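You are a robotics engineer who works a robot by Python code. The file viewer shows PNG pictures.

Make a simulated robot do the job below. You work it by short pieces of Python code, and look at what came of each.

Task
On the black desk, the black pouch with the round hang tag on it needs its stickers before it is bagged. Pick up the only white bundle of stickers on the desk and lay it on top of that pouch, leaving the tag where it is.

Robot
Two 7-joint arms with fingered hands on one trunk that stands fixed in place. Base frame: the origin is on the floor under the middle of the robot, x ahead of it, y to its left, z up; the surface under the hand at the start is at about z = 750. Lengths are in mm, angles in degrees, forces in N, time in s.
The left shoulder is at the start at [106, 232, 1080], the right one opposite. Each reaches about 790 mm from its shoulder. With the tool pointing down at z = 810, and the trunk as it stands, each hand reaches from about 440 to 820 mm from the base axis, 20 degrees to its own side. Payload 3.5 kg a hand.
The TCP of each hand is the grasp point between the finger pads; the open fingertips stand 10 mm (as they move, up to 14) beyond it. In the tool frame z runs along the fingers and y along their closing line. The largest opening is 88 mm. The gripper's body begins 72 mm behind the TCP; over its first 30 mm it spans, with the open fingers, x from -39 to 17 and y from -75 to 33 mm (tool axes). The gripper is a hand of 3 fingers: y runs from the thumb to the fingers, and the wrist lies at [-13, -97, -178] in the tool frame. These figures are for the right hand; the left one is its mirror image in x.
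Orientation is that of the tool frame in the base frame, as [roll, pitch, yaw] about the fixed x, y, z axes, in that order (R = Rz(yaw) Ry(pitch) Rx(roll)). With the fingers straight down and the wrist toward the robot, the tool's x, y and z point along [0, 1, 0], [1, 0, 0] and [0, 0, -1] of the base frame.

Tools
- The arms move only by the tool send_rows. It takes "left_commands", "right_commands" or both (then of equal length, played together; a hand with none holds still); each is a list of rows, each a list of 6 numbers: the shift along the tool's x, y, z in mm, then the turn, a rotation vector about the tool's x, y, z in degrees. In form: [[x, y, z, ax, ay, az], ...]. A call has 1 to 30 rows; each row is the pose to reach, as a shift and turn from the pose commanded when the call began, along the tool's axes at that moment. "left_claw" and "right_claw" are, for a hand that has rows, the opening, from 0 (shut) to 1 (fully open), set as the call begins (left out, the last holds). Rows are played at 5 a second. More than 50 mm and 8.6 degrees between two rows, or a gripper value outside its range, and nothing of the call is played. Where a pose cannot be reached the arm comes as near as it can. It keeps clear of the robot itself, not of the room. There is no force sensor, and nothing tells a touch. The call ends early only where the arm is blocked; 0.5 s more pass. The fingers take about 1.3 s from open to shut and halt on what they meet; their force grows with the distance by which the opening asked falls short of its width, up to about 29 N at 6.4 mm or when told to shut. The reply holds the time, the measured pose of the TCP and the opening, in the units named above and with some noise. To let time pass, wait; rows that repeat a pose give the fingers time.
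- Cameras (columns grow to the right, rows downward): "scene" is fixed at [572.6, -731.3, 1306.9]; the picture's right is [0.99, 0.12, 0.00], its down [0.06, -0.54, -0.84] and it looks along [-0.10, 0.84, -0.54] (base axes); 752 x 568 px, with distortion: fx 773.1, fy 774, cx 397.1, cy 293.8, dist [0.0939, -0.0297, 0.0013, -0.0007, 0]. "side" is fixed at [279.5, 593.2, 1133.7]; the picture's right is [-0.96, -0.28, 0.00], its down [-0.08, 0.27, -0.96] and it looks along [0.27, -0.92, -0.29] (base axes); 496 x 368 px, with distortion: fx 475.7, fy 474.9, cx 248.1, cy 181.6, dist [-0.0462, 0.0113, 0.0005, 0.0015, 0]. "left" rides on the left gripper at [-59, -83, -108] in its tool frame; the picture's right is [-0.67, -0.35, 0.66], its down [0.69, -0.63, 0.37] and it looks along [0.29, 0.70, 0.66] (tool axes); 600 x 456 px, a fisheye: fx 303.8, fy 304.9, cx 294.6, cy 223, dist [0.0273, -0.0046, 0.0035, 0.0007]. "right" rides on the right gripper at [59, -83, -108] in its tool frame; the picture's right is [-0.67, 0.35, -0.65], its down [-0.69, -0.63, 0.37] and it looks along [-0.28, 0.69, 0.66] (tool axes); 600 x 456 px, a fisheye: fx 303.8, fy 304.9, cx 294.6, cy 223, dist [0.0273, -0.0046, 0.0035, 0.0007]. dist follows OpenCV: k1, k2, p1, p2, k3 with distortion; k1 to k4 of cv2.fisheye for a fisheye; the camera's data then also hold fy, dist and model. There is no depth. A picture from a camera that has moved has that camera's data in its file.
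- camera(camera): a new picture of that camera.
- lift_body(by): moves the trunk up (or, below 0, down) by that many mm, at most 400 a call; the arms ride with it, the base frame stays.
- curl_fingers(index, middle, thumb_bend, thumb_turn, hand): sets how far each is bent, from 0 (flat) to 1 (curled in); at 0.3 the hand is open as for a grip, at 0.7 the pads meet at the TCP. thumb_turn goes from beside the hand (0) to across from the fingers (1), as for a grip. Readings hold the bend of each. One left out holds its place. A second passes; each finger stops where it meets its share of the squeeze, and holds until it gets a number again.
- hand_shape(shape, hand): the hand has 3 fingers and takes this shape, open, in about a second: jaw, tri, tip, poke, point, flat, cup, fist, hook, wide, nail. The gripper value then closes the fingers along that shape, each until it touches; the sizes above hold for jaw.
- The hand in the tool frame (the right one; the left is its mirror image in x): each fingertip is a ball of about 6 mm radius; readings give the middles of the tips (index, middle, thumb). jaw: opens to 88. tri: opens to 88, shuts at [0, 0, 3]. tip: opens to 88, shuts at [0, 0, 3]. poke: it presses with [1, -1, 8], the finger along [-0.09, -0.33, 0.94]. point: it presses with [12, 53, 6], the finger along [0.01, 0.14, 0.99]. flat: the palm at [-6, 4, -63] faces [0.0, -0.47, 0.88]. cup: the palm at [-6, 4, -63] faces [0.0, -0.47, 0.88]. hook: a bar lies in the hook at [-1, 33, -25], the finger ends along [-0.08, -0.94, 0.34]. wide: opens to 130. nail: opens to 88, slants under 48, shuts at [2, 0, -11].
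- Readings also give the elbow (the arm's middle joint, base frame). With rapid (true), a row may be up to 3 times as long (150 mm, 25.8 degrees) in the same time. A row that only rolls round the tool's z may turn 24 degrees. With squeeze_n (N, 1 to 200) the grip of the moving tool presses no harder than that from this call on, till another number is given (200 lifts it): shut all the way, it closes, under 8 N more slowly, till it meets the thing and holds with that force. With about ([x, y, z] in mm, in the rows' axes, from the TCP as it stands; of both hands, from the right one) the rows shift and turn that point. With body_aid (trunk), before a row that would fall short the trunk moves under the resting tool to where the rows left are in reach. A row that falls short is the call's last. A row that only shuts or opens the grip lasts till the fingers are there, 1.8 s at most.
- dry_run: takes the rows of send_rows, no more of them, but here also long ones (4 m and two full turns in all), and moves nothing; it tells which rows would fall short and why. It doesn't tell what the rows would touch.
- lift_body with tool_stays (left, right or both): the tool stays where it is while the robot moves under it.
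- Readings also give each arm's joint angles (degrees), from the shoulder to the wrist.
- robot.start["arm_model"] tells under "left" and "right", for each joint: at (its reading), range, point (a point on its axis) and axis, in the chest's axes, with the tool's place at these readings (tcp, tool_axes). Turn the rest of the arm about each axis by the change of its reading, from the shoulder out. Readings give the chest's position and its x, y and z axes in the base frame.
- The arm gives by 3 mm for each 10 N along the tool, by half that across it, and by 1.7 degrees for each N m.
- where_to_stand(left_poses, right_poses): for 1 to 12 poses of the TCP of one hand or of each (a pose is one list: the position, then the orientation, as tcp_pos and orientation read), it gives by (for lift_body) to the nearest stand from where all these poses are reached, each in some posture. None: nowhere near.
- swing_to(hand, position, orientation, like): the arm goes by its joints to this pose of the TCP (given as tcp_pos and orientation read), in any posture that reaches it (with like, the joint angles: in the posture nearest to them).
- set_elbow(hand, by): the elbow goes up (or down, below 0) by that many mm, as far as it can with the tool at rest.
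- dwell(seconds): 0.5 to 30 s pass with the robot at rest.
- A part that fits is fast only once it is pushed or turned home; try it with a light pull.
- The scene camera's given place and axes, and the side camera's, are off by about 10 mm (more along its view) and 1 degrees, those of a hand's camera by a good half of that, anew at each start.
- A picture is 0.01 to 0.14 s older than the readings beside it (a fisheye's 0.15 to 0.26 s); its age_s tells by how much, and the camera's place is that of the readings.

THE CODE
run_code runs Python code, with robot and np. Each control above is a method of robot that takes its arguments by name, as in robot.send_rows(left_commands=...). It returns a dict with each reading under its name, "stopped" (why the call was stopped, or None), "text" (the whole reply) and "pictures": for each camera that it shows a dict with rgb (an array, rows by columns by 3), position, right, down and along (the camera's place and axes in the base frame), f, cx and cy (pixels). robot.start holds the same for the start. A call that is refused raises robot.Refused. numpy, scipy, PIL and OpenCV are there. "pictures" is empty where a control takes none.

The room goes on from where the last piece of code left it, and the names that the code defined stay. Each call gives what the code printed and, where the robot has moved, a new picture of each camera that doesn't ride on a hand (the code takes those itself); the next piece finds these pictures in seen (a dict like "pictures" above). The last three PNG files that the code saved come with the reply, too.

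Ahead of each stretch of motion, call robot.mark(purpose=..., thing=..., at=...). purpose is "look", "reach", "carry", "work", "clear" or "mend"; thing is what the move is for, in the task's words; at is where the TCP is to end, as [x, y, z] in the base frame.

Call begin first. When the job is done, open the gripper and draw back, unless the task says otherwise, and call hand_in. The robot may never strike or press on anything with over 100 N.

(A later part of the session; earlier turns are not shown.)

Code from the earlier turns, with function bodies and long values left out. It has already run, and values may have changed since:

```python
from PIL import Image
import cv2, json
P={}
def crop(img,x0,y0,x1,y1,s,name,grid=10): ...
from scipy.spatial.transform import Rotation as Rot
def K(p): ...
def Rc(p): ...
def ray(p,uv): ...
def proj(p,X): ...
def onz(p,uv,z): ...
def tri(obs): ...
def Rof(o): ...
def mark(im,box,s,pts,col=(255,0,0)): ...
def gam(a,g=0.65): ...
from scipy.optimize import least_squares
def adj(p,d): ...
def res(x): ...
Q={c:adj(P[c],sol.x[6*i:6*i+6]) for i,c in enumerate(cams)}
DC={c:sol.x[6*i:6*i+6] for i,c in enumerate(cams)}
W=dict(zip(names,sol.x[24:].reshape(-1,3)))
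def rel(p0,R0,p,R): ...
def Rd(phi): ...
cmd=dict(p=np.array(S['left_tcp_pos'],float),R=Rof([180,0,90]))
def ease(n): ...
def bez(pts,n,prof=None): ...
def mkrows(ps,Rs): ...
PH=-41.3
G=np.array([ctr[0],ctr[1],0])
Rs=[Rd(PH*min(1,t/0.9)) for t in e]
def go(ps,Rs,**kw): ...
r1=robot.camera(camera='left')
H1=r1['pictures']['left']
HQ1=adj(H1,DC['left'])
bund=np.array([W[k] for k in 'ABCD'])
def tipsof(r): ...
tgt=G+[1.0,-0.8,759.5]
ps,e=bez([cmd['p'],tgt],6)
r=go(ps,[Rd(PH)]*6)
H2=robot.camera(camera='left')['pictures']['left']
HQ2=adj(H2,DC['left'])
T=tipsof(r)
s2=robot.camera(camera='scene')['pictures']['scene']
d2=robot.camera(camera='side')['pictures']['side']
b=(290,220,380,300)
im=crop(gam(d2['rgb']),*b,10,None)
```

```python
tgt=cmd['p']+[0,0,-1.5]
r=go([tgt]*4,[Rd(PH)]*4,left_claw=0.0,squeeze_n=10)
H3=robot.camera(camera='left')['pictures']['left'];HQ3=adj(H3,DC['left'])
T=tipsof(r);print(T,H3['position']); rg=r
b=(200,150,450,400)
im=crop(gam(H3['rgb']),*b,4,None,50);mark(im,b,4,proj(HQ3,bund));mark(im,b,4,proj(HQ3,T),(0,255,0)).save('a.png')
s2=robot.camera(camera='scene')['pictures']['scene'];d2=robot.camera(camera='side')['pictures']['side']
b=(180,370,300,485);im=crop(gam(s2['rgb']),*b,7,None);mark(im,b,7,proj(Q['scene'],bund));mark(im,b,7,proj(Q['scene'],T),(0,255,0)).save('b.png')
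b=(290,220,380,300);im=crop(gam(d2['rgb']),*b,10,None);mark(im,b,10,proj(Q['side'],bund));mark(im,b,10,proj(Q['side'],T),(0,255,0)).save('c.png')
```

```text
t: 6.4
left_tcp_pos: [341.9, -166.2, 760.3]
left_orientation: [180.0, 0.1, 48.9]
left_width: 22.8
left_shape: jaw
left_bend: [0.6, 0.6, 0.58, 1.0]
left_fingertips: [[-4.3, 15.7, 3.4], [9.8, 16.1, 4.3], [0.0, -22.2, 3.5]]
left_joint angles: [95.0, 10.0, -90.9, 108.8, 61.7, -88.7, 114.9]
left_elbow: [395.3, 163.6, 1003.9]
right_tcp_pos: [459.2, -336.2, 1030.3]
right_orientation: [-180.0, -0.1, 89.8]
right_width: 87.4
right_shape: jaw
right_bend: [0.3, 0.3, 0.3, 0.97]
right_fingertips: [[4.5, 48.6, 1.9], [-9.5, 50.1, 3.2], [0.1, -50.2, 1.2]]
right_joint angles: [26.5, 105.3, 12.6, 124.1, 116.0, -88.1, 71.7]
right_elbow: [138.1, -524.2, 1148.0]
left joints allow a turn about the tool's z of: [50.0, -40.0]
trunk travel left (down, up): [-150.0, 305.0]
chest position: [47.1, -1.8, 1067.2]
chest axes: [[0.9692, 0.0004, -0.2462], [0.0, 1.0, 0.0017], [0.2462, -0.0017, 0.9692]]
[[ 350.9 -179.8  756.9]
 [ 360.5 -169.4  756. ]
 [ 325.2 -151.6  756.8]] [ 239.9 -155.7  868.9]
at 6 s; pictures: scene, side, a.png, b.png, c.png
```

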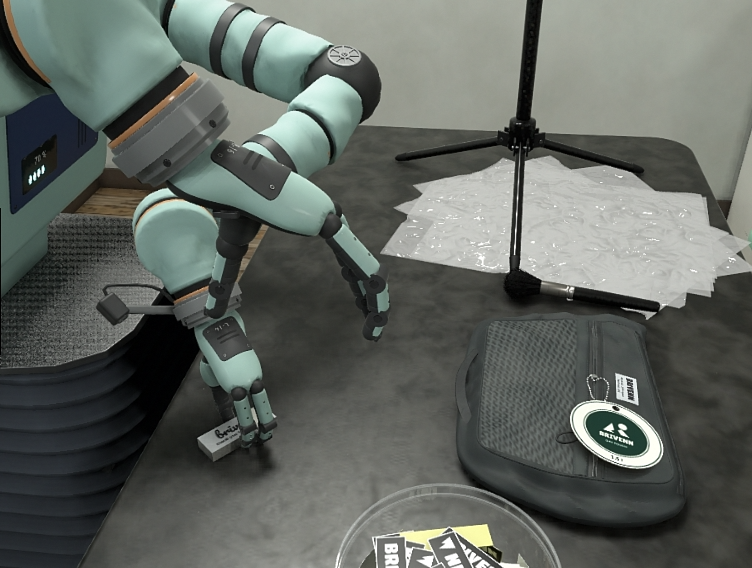

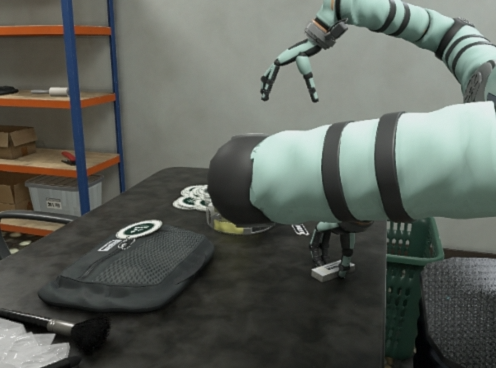

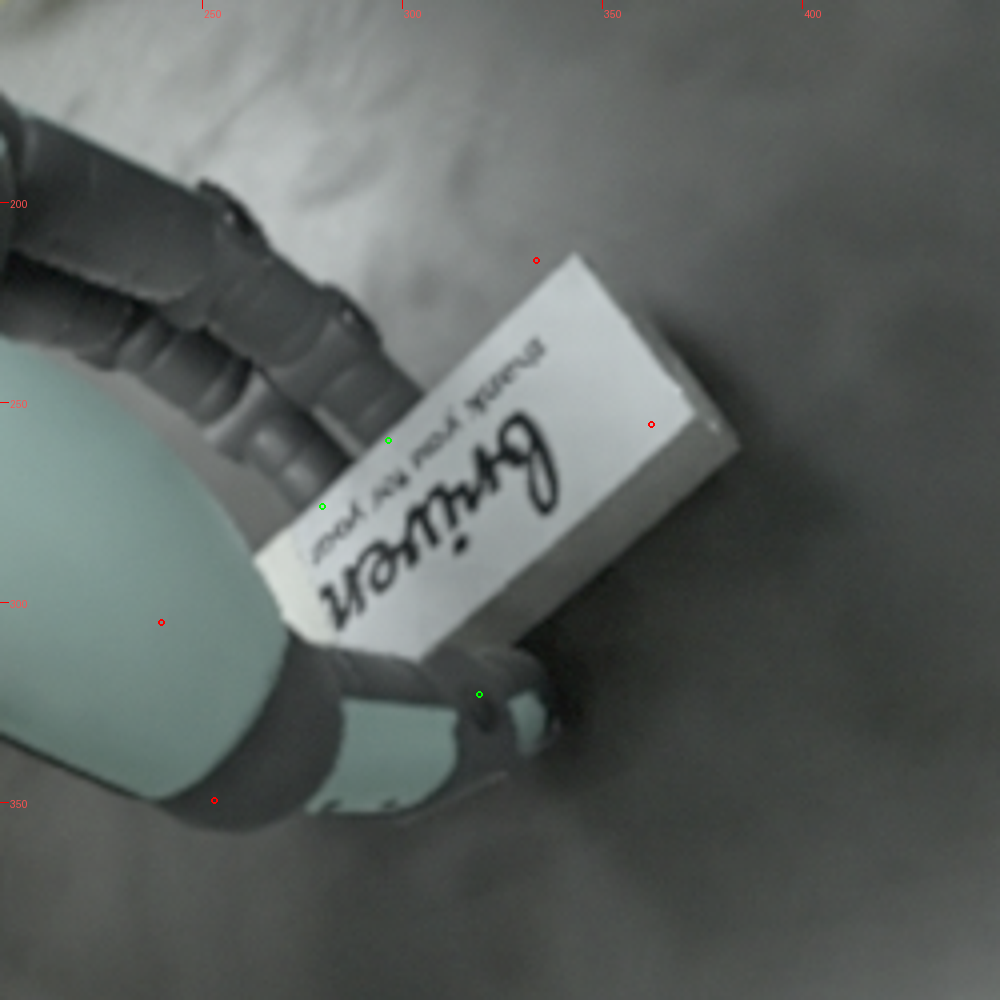

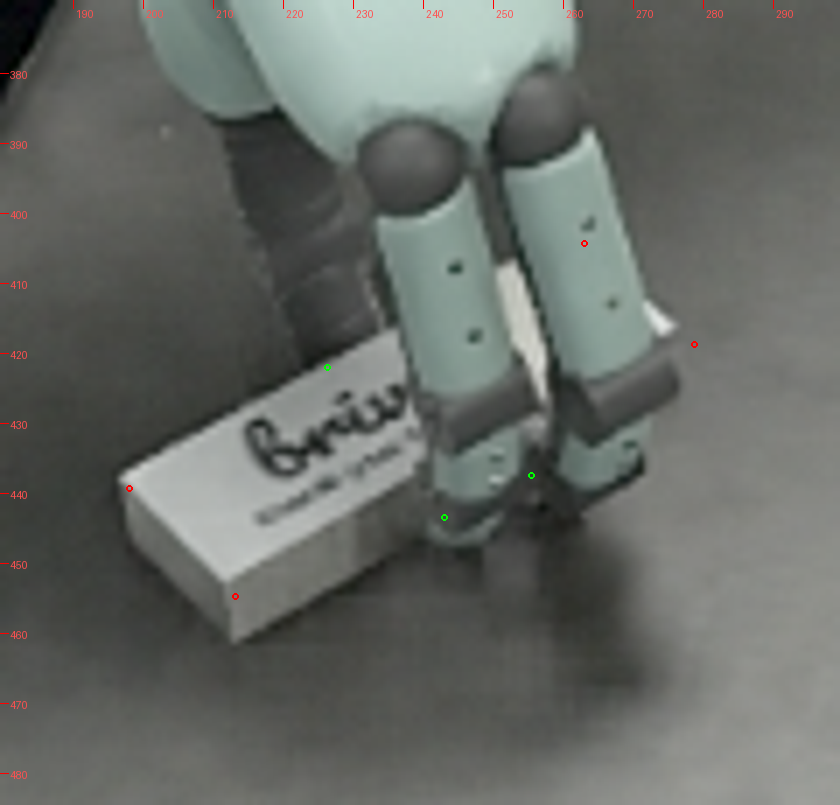

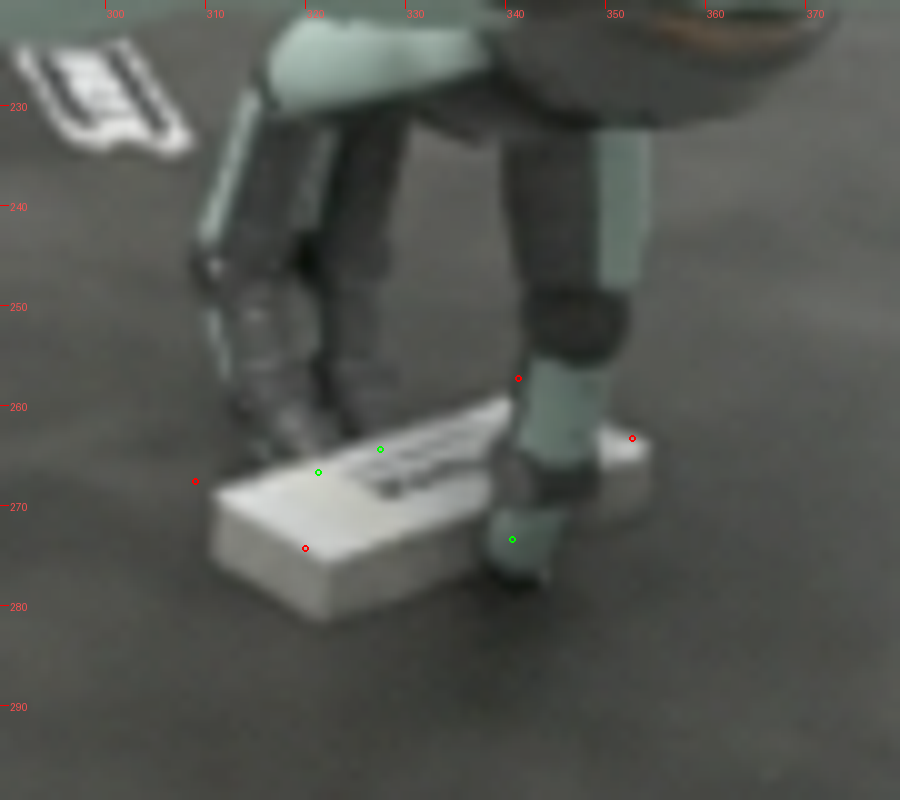

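```python
from scipy.ndimage import gaussian_filter as gf
def ortho(p,img,xs,ys,z):
    X,Y=np.meshgrid(xs,ys);Z=z if np.ndim(z) else np.full(X.shape,z)
    uv=proj(p,np.c_[X.ravel(),Y.ravel(),Z.ravel()]).reshape(*X.shape,2).astype(np.float32)
    return cv2.remap(img,uv[...,0],uv[...,1],cv2.INTER_CUBIC)
xs=np.arange(550,780,.5);ys=np.arange(70,-250,-.5)
ims=[ortho(Q[c],gam(P[c]['rgb']),xs,ys,790) for c in ['scene','left','right']]
Image.fromarray(np.hstack(ims)).save('a.png')
def hp(a): a=a.astype(np.float32).mean(2); return gf(a,1.2)-gf(a,8)
for cx,cy in [(605,-55),(632,-20),(632,-55),(632,-90),(655,-55),(632,-130)]:
    xs=np.arange(cx-16,cx+16,.5);ys=np.arange(cy+18,cy-18,-.5);zs=np.arange(776,804,1.)
    out={}
    for a,b_ in [('scene','left'),('scene','right'),('left','right')]:
        n=[]
        for z in zs:
            A=hp(ortho(Q[a],P[a]['rgb'],xs,ys,z));B=hp(ortho(Q[b_],P[b_]['rgb'],xs,ys,z))
            n.append(np.corrcoef(A.ravel(),B.ravel())[0,1])
        out[a+b_]=np.array(n)
    tot=sum(out.values())/3
    print(cx,cy,{k:(zs[v.argmax()],round(v.max(),2)) for k,v in out.items()},zs[tot.argmax()],round(tot.max(),2))
```

```text
605 -55 {'sceneleft': (np.float64(776.0), np.float64(0.43)), 'sceneright': (np.float64(786.0), np.float64(0.65)), 'leftright': (np.float64(786.0), np.float64(0.72))} 786.0 0.57
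632 -20 {'sceneleft': (np.float64(791.0), np.float64(0.58)), 'sceneright': (np.float64(791.0), np.float64(0.77)), 'leftright': (np.float64(792.0), np.float64(0.84))} 791.0 0.72
632 -55 {'sceneleft': (np.float64(789.0), np.float64(0.69)), 'sceneright': (np.float64(789.0), np.float64(0.83)), 'leftright': (np.float64(789.0), np.float64(0.86))} 789.0 0.79
632 -90 {'sceneleft': (np.float64(788.0), np.float64(0.48)), 'sceneright': (np.float64(789.0), np.float64(0.63)), 'leftright': (np.float64(788.0), np.float64(0.8))} 788.0 0.61
655 -55 {'sceneleft': (np.float64(790.0), np.float64(0.72)), 'sceneright': (np.float64(790.0), np.float64(0.8)), 'leftright': (np.float64(790.0), np.float64(0.88))} 790.0 0.8
632 -130 {'sceneleft': (np.float64(791.0), np.float64(0.47)), 'sceneright': (np.float64(791.0), np.float64(0.67)), 'leftright': (np.float64(790.0), np.float64(0.72))} 791.0 0.6
at 6 s; pictures: a.png
```

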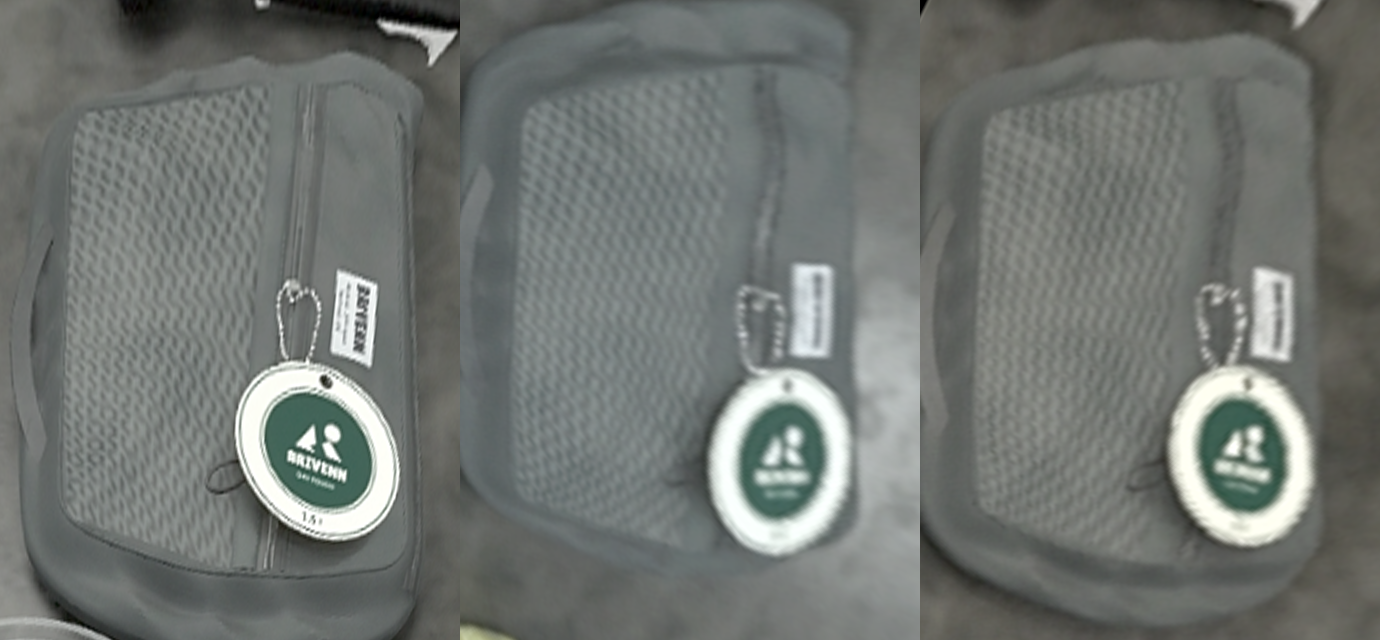

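```python
PH2=-4.0
PL=np.array([639,-55,0.])
p0=cmd['p'].copy()
ps,e=bez([p0,p0+[0,0,110],[480,-115,880],PL+[0,0,885],PL+[0,0,814]],17)
w=np.clip((e-0.08)/0.8,0,1);w=w*w*(3-2*w)
Rs=[Rd(PH+(PH2-PH)*t) for t in w]
print(ps,np.linalg.norm(np.diff(np.vstack([p0,ps]),axis=0),axis=1))
d=robot.dry_run(left_commands=mkrows(list(ps)+[PL+[0,0,796]],Rs+[Rs[-1]]))['text'];print(d)
if 'every row is in reach' in d:
    robot.mark(purpose='carry',thing='white bundle of stickers',at=[639.0,-55.0,800.0])
    r=go(ps,Rs)
    H4=robot.camera(camera='left')['pictures']['left'];HQ4=adj(H4,DC['left'])
    T=tipsof(r);print(T,H4['position'])
    crop(gam(H4['rgb']),0,0,600,456,2,'a.png',50)
    s2=robot.camera(camera='scene')['pictures']['scene'];d2=robot.camera(camera='side')['pictures']['side']
    b=(460,290,640,440);im=crop(gam(s2['rgb']),*b,6,None);mark(im,b,6,proj(Q['scene'],T),(0,255,0)).save('b.png')
    b=(80,200,210,300);im=crop(gam(d2['rgb']),*b,8,None);mark(im,b,8,proj(Q['side'],T),(0,255,0)).save('c.png')
```

```text
[[ 344.5 -166.4  761.9]
 [ 345.4 -166.   773. ]
 [ 349.4 -164.5  789.8]
 [ 359.5 -160.7  809.6]
 [ 377.3 -154.   828.6]
 [ 401.6 -144.7  844. ]
 [ 430.3 -133.9  855.3]
 [ 461.5 -122.1  862.9]
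 [ 493.6 -109.9  867.1]
 [ 525.5  -97.9  868.3]
 [ 556.1  -86.3  866.6]
 [ 584.1  -75.7  861.9]
 [ 608.1  -66.7  853.8]
 [ 626.2  -59.8  842.2]
 [ 636.1  -56.1  828.6]
 [ 638.8  -55.1  817.9]
 [ 639.   -55.   814. ]] [ 3.9 11.1 17.3 22.6 26.9 30.3 32.7 34.1 34.6 34.2 32.7 30.3 26.9 22.6
 17.2 11.1  3.9]
every row is in reach
left fingertips at the last pose, as now bent (base frame): [[653.0, -60.0, 795.0], [654.0, -46.0, 794.0], [615.0, -52.0, 795.0]]
t: 10.3
left_tcp_pos: [637.0, -54.9, 815.7]
left_orientation: [-179.9, -0.1, 85.9]
left_width: 22.4
left_shape: jaw
left_bend: [0.62, 0.61, 0.58, 1.0]
left_fingertips: [[-5.8, 14.7, 3.2], [9.6, 14.9, 3.5], [0.2, -20.4, 3.4]]
left_joint angles: [97.4, 22.1, -79.8, 70.3, 74.0, -80.4, 97.1]
left_elbow: [406.9, 217.5, 1041.5]
right_tcp_pos: [459.7, -336.0, 1030.4]
right_orientation: [-180.0, -0.1, 89.8]
right_width: 87.4
right_shape: jaw
right_bend: [0.3, 0.3, 0.3, 0.97]
right_fingertips: [[4.5, 48.6, 1.9], [-9.5, 50.1, 3.2], [0.1, -50.2, 1.2]]
right_joint angles: [26.4, 105.1, 12.9, 124.2, 116.0, -88.5, 71.8]
right_elbow: [140.8, -524.0, 1146.6]
left joints allow a turn about the tool's z of: [90.0, -50.0]
trunk travel left (down, up): [-150.0, 305.0]
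chest position: [46.7, -2.0, 1066.4]
chest axes: [[0.969, 0.0004, -0.2471], [0.0, 1.0, 0.0015], [0.2471, -0.0015, 0.969]]
[[651.2 -61.7 812.5]
 [652.5 -46.4 812.2]
 [616.7 -53.2 812.3]] [ 550.1 -107.5  924.6]
at 10 s; pictures: scene, side, a.png, b.png, c.png
```

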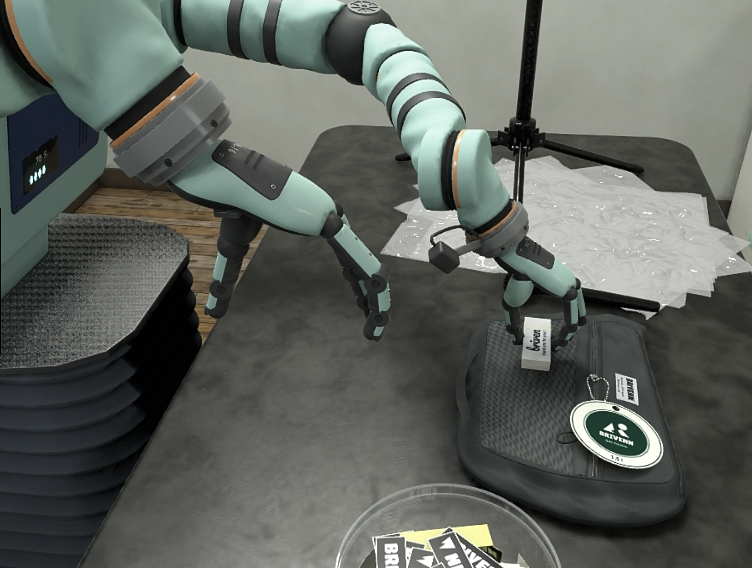

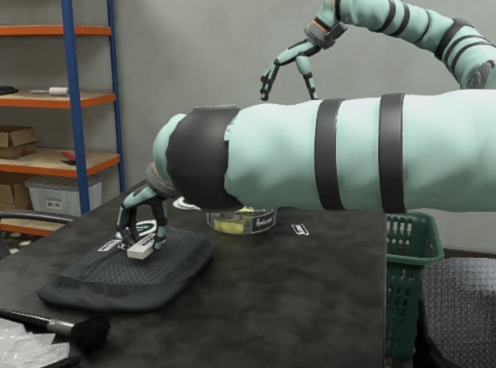

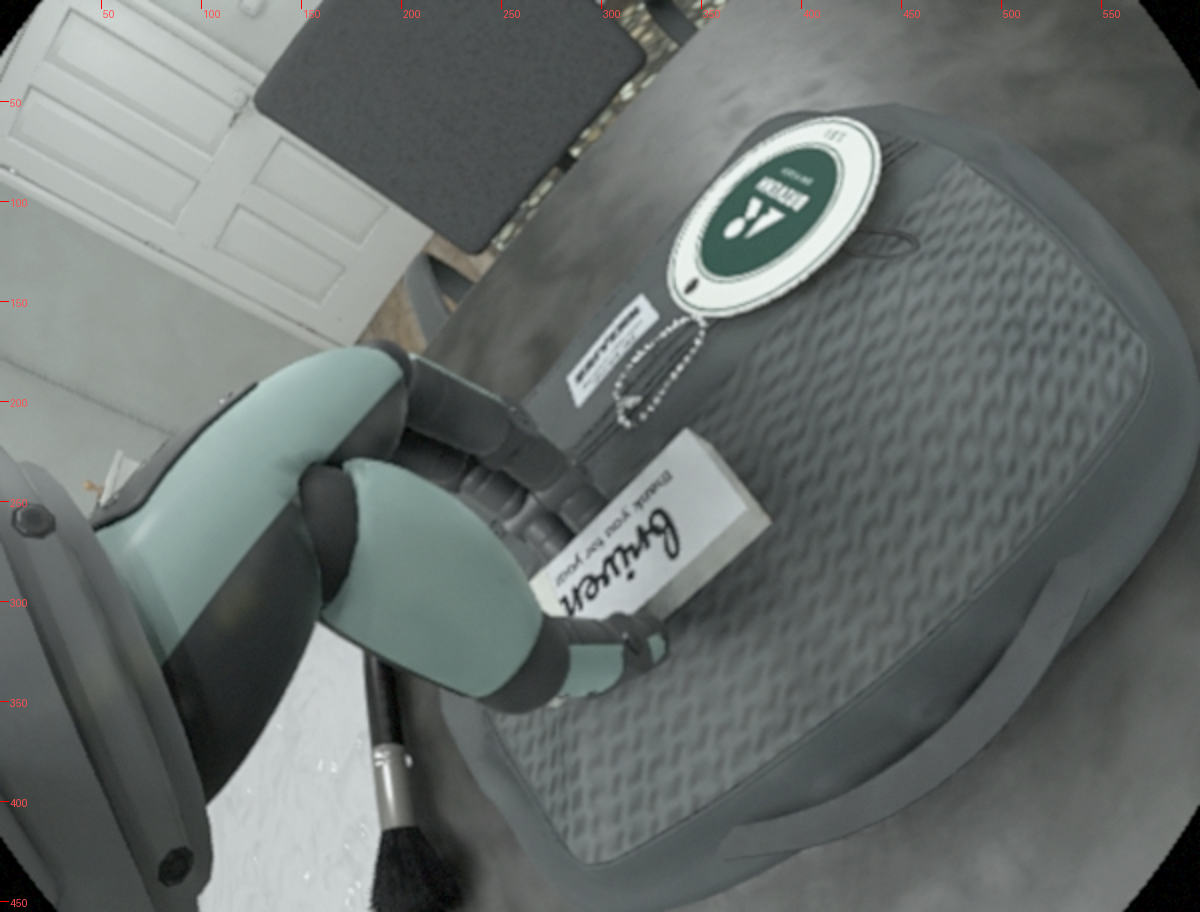

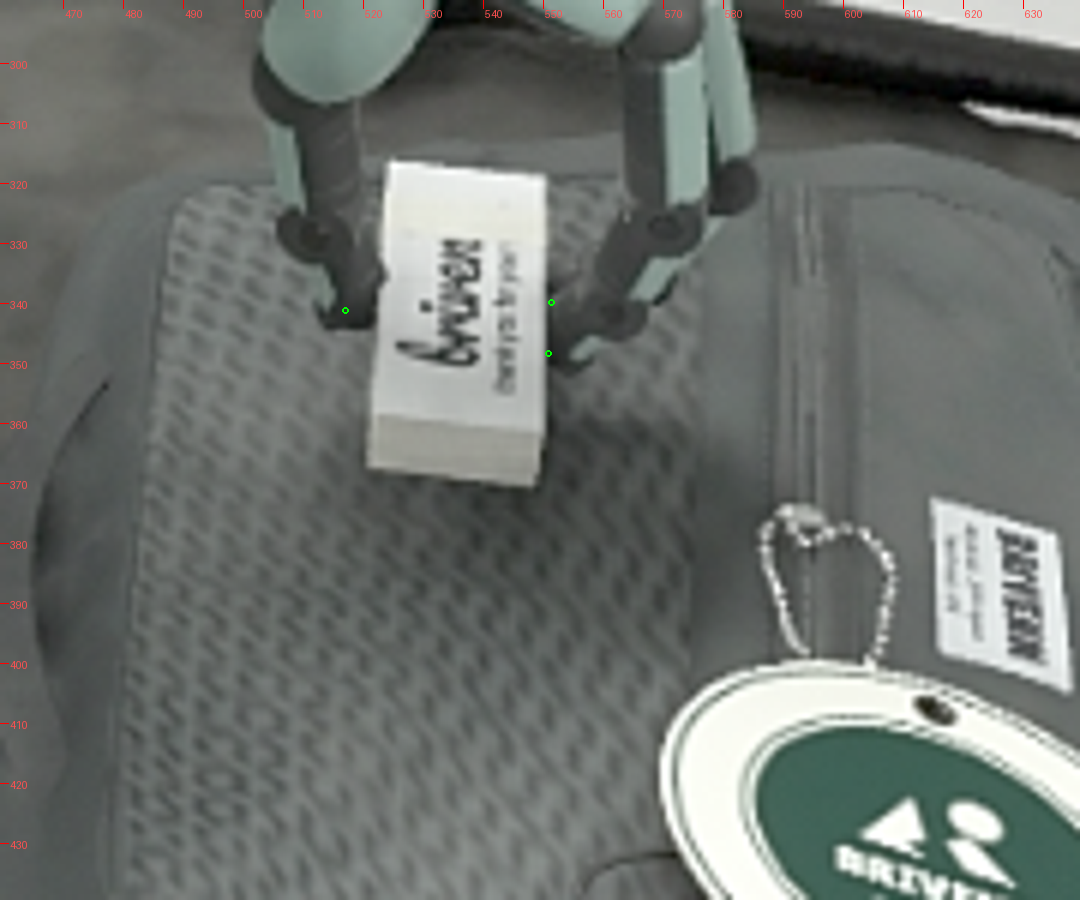

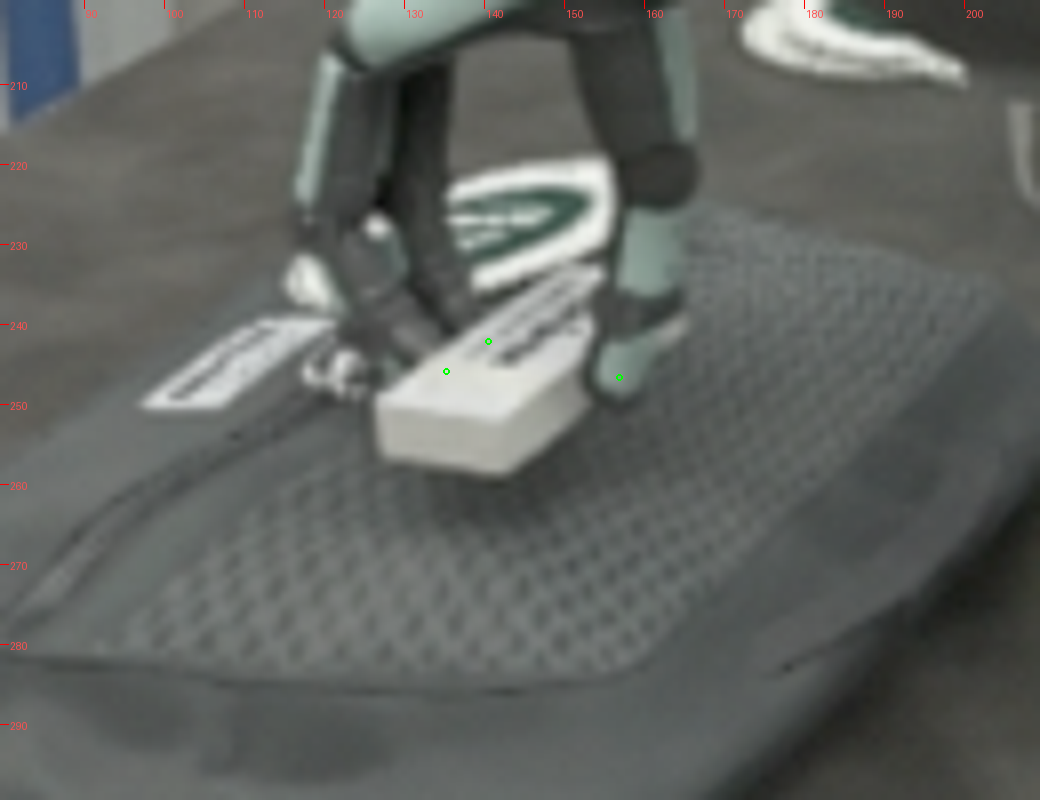

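```python
Lh,Wh,Hh=75.3/2,28.9/2,11.8
loc=dict(A=(-Lh,-Wh,0),B=(Lh,-Wh,0),C=(Lh,Wh,0),D=(-Lh,Wh,0),Ab=(-Lh,-Wh,Hh),Bb=(Lh,-Wh,Hh),Cb=(Lh,Wh,Hh),Db=(-Lh,Wh,Hh))
ob=[('scene','B',(524,316.2)),('scene','C',(550.5,318.6)),('scene','D',(549.7,361)),('scene','A',(521.6,358.2)),('scene','Ab',(520.6,367.2)),('scene','Db',(548.8,370.3)),
('side','B',(142,251.7)),('side','C',(126.4,249.3)),('side','Bb',(142.6,258.8)),('side','Cb',(127,256.4))]
def f(x):
    R=Rd(PH2)@Rot.from_rotvec(np.radians(x[3:])).as_matrix()
    return np.concatenate([proj(Q[c],x[:3]+R@np.array(loc[k]))[0]-uv for c,k,uv in ob])
s=least_squares(f,[636,-55,818,0,0,0]);print(s.x,s.fun)
R=Rd(PH2)@Rot.from_rotvec(np.radians(s.x[3:])).as_matrix()
for k in loc: print(k,s.x[:3]+R@np.array(loc[k]))
```

```text
[636.  -53.8 819.2   0.1  -0.3  -1.2] [-0.4 -0.1  0.1  0.2  0.6  0.1 -0.4 -0.2 -0.5  0.   0.3  0.1  0.1  0.2
 -0.3  0.  -0.  -0.1 -0.3 -0.3]
A [619.8 -90.7 819.3]
B [623.4 -15.5 819. ]
C [652.3 -16.9 819. ]
D [648.6 -92.1 819.3]
Ab [619.7 -90.8 807.5]
Bb [623.4 -15.6 807.2]
Cb [652.2 -17.  807.2]
Db [648.6 -92.2 807.5]
at 10 s; pictures: none, as the robot has not moved
```

```python
ps,e=bez([cmd['p'],cmd['p']+[0,0,-17.3]],5)
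r=go(ps,[Rd(PH2)]*5)
H5=robot.camera(camera='left')['pictures']['left']
crop(gam(H5['rgb']),200,150,450,400,4,'a.png',50)
s2=robot.camera(camera='scene')['pictures']['scene'];d2=robot.camera(camera='side')['pictures']['side']
crop(gam(s2['rgb']),460,290,640,440,6,'b.png')
crop(gam(d2['rgb']),80,200,210,300,8,'c.png')
```

```text
t: 11.6
left_tcp_pos: [636.9, -54.5, 799.5]
left_orientation: [-179.9, -0.1, 85.9]
left_width: 23.5
left_shape: jaw
left_bend: [0.62, 0.61, 0.59, 1.0]
left_fingertips: [[-5.8, 14.7, 3.2], [9.6, 14.9, 3.5], [1.1, -19.9, 2.1]]
left_joint angles: [95.8, 21.2, -80.4, 69.2, 71.9, -78.8, 97.0]
left_elbow: [406.0, 216.3, 1032.1]
right_tcp_pos: [459.6, -336.1, 1030.4]
right_orientation: [-180.0, -0.1, 89.8]
right_width: 87.4
right_shape: jaw
right_bend: [0.3, 0.3, 0.3, 0.97]
right_fingertips: [[4.5, 48.6, 1.9], [-9.5, 50.1, 3.2], [0.1, -50.2, 1.2]]
right_joint angles: [26.4, 105.1, 12.9, 124.2, 116.0, -88.5, 71.8]
right_elbow: [140.8, -524.0, 1146.6]
left joints allow a turn about the tool's z of: [90.0, -50.0]
trunk travel left (down, up): [-150.0, 305.0]
chest position: [46.5, -2.1, 1066.5]
chest axes: [[0.969, 0.0004, -0.2469], [0.0, 1.0, 0.0016], [0.2469, -0.0015, 0.969]]
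at 12 s; pictures: scene, side, a.png, b.png, c.png
```

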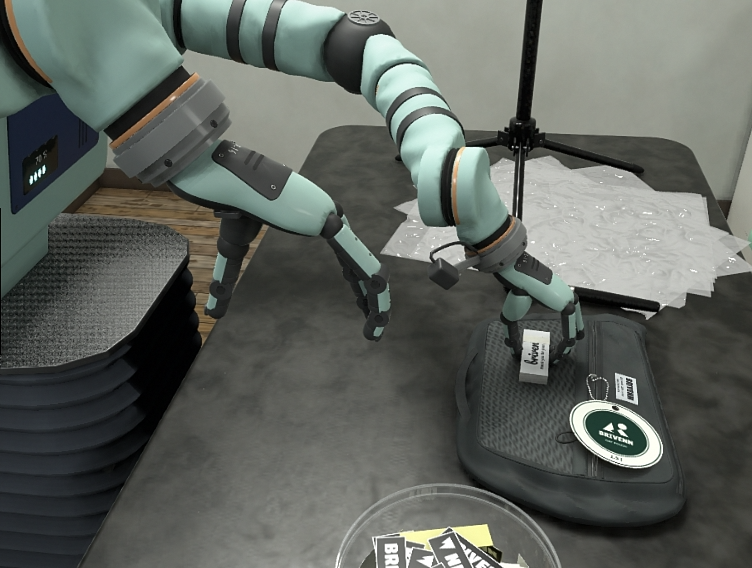

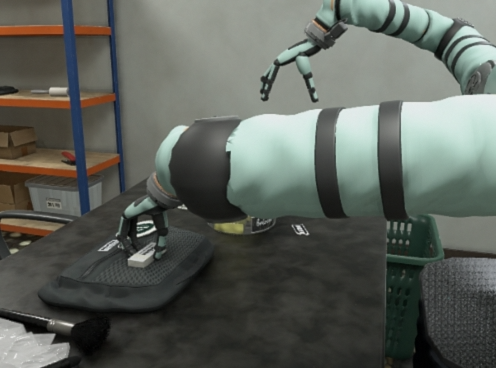

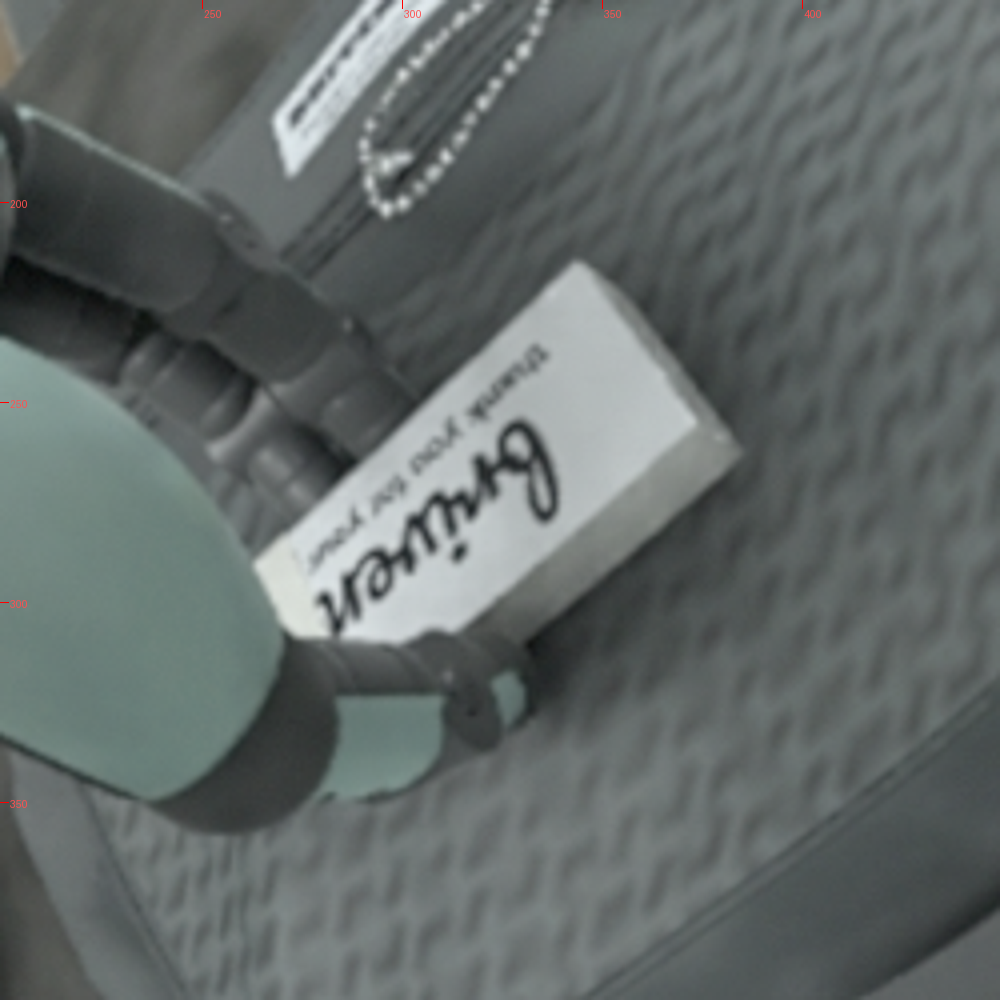

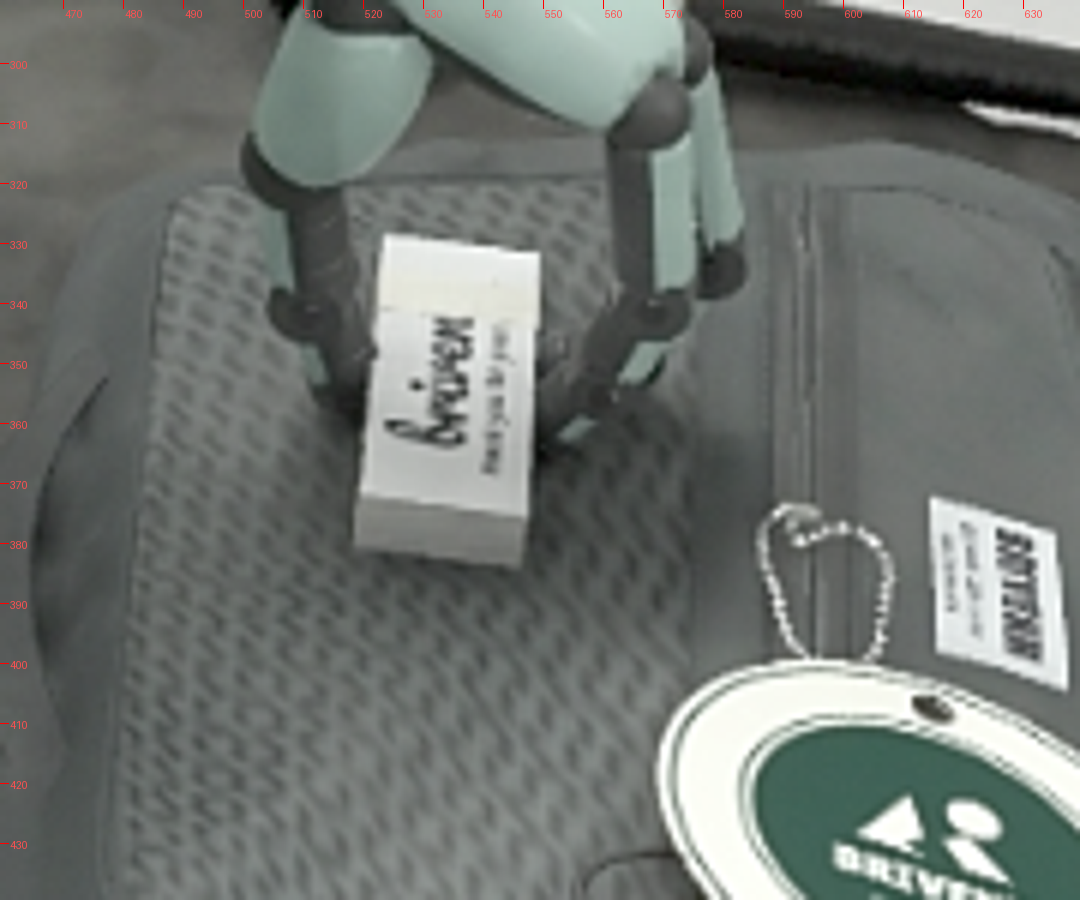

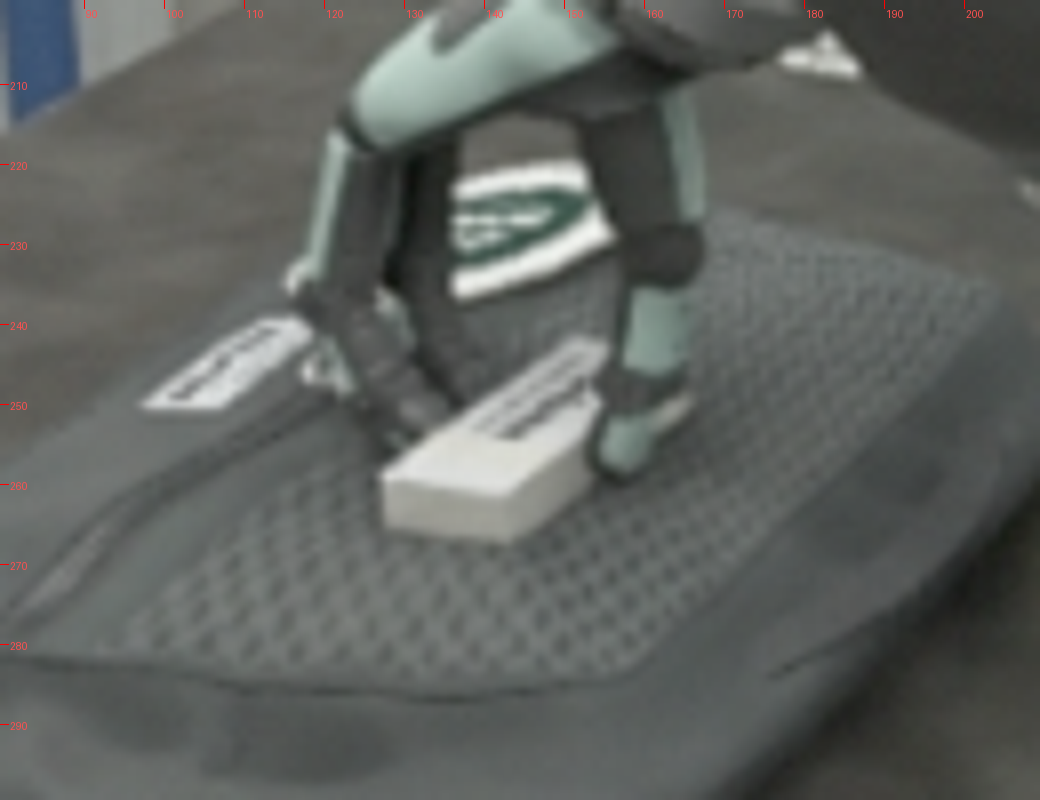

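```python
end=np.array([540,10,940.])
robot.mark(purpose='clear',thing='white bundle of stickers',at=end.tolist())
p0=cmd['p'].copy()
ps=[p0+[0,0,dz] for dz in (0.3,0.8,1.5,6,18,34)]
r=go(ps,[Rd(PH2)]*len(ps),left_claw=0.52)
if not r['stopped']:
    p0=cmd['p'].copy()
    ps,e=bez([p0,p0+[-10,5,70],end],7)
    r=go(ps,[Rd(PH2)]*len(ps),left_claw=1.0)
s2=robot.camera(camera='scene')['pictures']['scene'];d2=robot.camera(camera='side')['pictures']['side']
H6=robot.camera(camera='left')['pictures']['left']
crop(gam(H6['rgb']),0,0,600,456,2,'a.png',50)
Image.fromarray(np.hstack([np.array(crop(gam(x['rgb']),445,290,700,535,3,None,20)) for x in (P['scene'],s2)])).save('b.png')
crop(gam(d2['rgb']),20,205,230,330,6,'c.png')
```

```text
t: 14.6
left_tcp_pos: [636.7, -53.3, 833.6]
left_orientation: [-180.0, -0.1, 85.9]
left_width: 44.8
left_shape: jaw
left_bend: [0.5, 0.49, 0.5, 1.0]
left_fingertips: [[-5.0, 28.0, 2.7], [9.3, 29.1, 3.0], [0.3, -30.4, 1.8]]
left_joint angles: [99.3, 23.2, -79.8, 71.4, 76.3, -81.4, 97.3]
left_elbow: [405.6, 218.8, 1052.8]
right_tcp_pos: [459.7, -336.0, 1030.3]
right_orientation: [-180.0, -0.1, 89.8]
right_width: 87.4
right_shape: jaw
right_bend: [0.3, 0.3, 0.3, 0.97]
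right_fingertips: [[4.5, 48.6, 1.9], [-9.5, 50.1, 3.2], [0.1, -50.2, 1.2]]
right_joint angles: [26.4, 105.2, 12.7, 124.2, 115.9, -88.2, 71.7]
right_elbow: [142.4, -523.9, 1147.0]
left joints allow a turn about the tool's z of: [90.0, -50.0]
trunk travel left (down, up): [-150.0, 305.0]
chest position: [46.8, -1.4, 1065.9]
chest axes: [[0.9692, 0.0004, -0.2462], [0.0, 1.0, 0.0016], [0.2462, -0.0015, 0.9692]]
t: 16.5
left_tcp_pos: [537.4, 12.4, 940.8]
left_orientation: [-180.0, -0.1, 85.9]
left_width: 84.6
left_shape: jaw
left_bend: [0.31, 0.3, 0.32, 0.97]
left_fingertips: [[-6.2, 48.9, 1.6], [10.6, 50.3, 2.9], [-0.4, -49.9, 1.2]]
left_joint angles: [108.3, 45.1, -76.7, 108.5, 93.7, -99.6, 116.6]
left_elbow: [391.2, 316.2, 1131.9]
right_tcp_pos: [459.9, -336.0, 1030.3]
right_orientation: [-180.0, -0.1, 89.8]
right_width: 87.4
right_shape: jaw
right_bend: [0.3, 0.3, 0.3, 0.97]
right_fingertips: [[4.5, 48.6, 1.9], [-9.5, 50.1, 3.2], [0.1, -50.2, 1.2]]
right_joint angles: [26.4, 105.1, 12.6, 124.1, 115.9, -88.2, 71.6]
right_elbow: [142.4, -523.9, 1147.0]
left joints allow a turn about the tool's z of: [140.0, -80.0]
trunk travel left (down, up): [-150.0, 305.0]
chest position: [46.7, -1.0, 1065.8]
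chest axes: [[0.9692, 0.0003, -0.2461], [0.0, 1.0, 0.0012], [0.2461, -0.0011, 0.9692]]
at 16 s; pictures: scene, side, a.png, b.png, c.png
```

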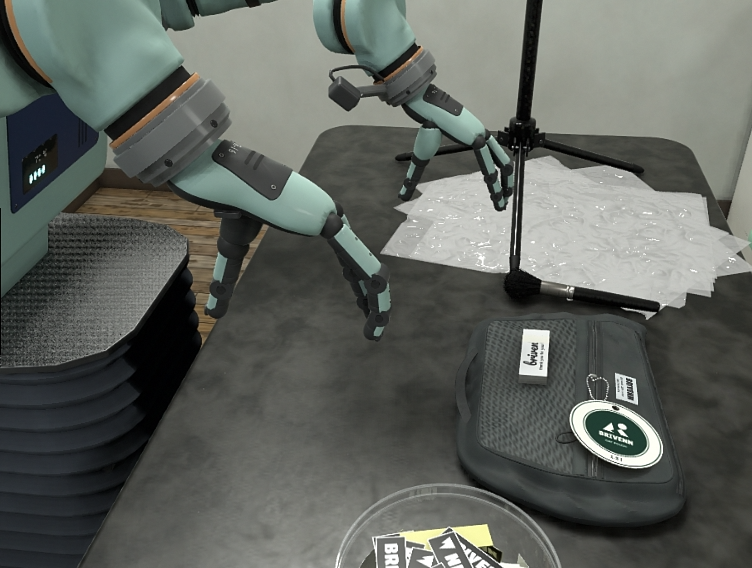

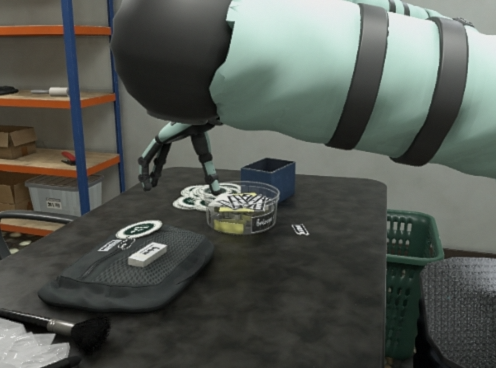

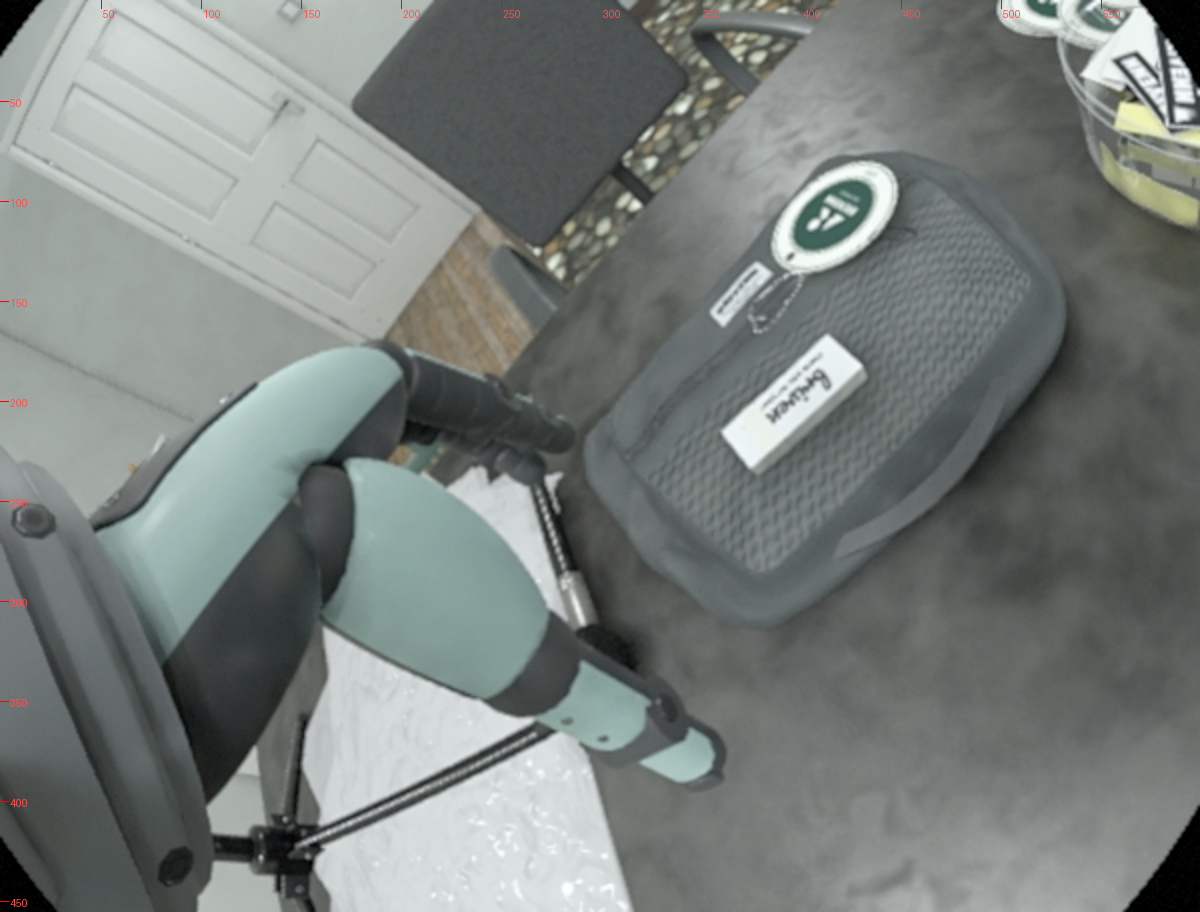

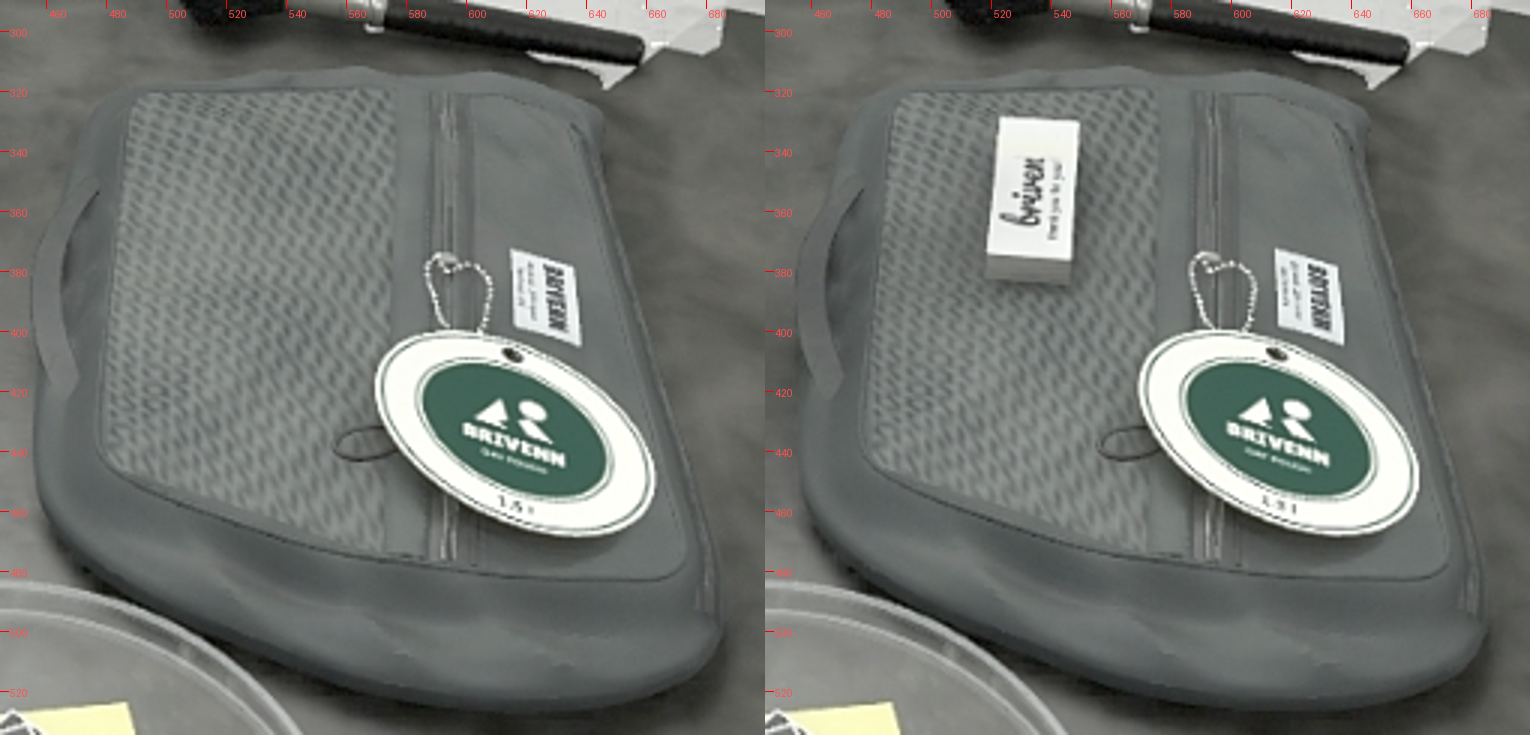

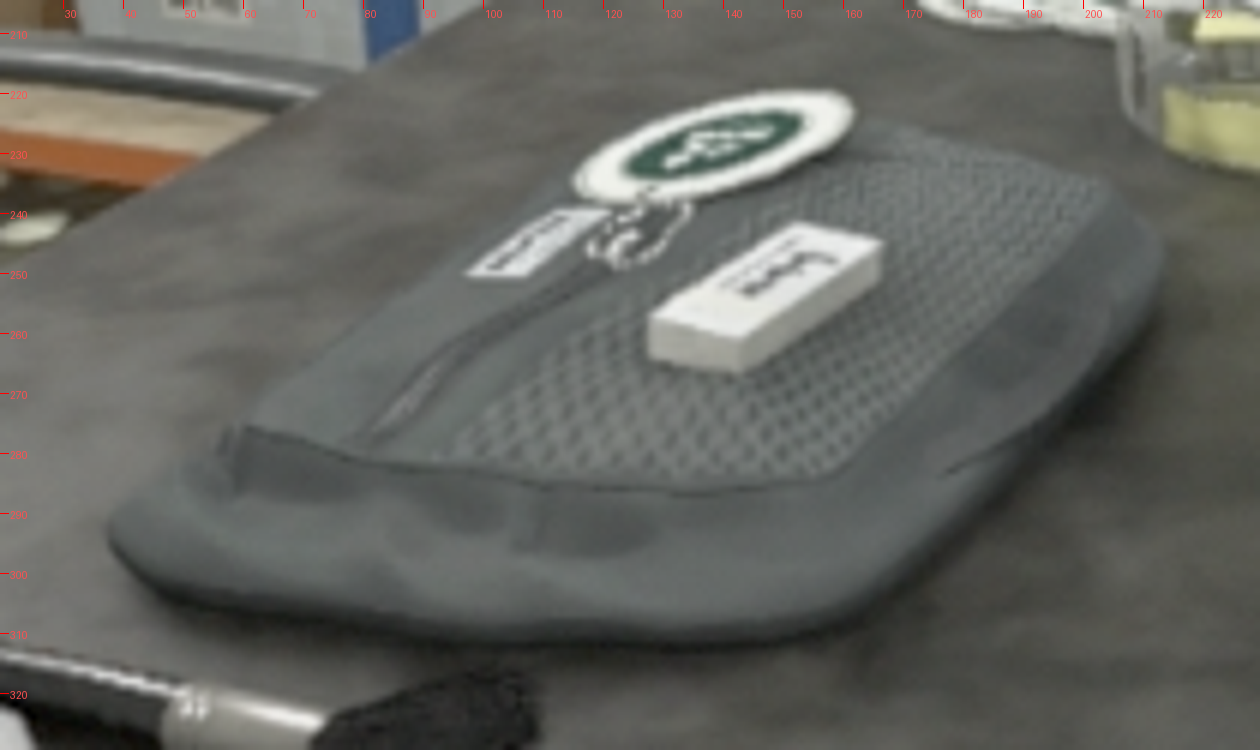

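Request:
hand_in()

```text
Handed in.
```

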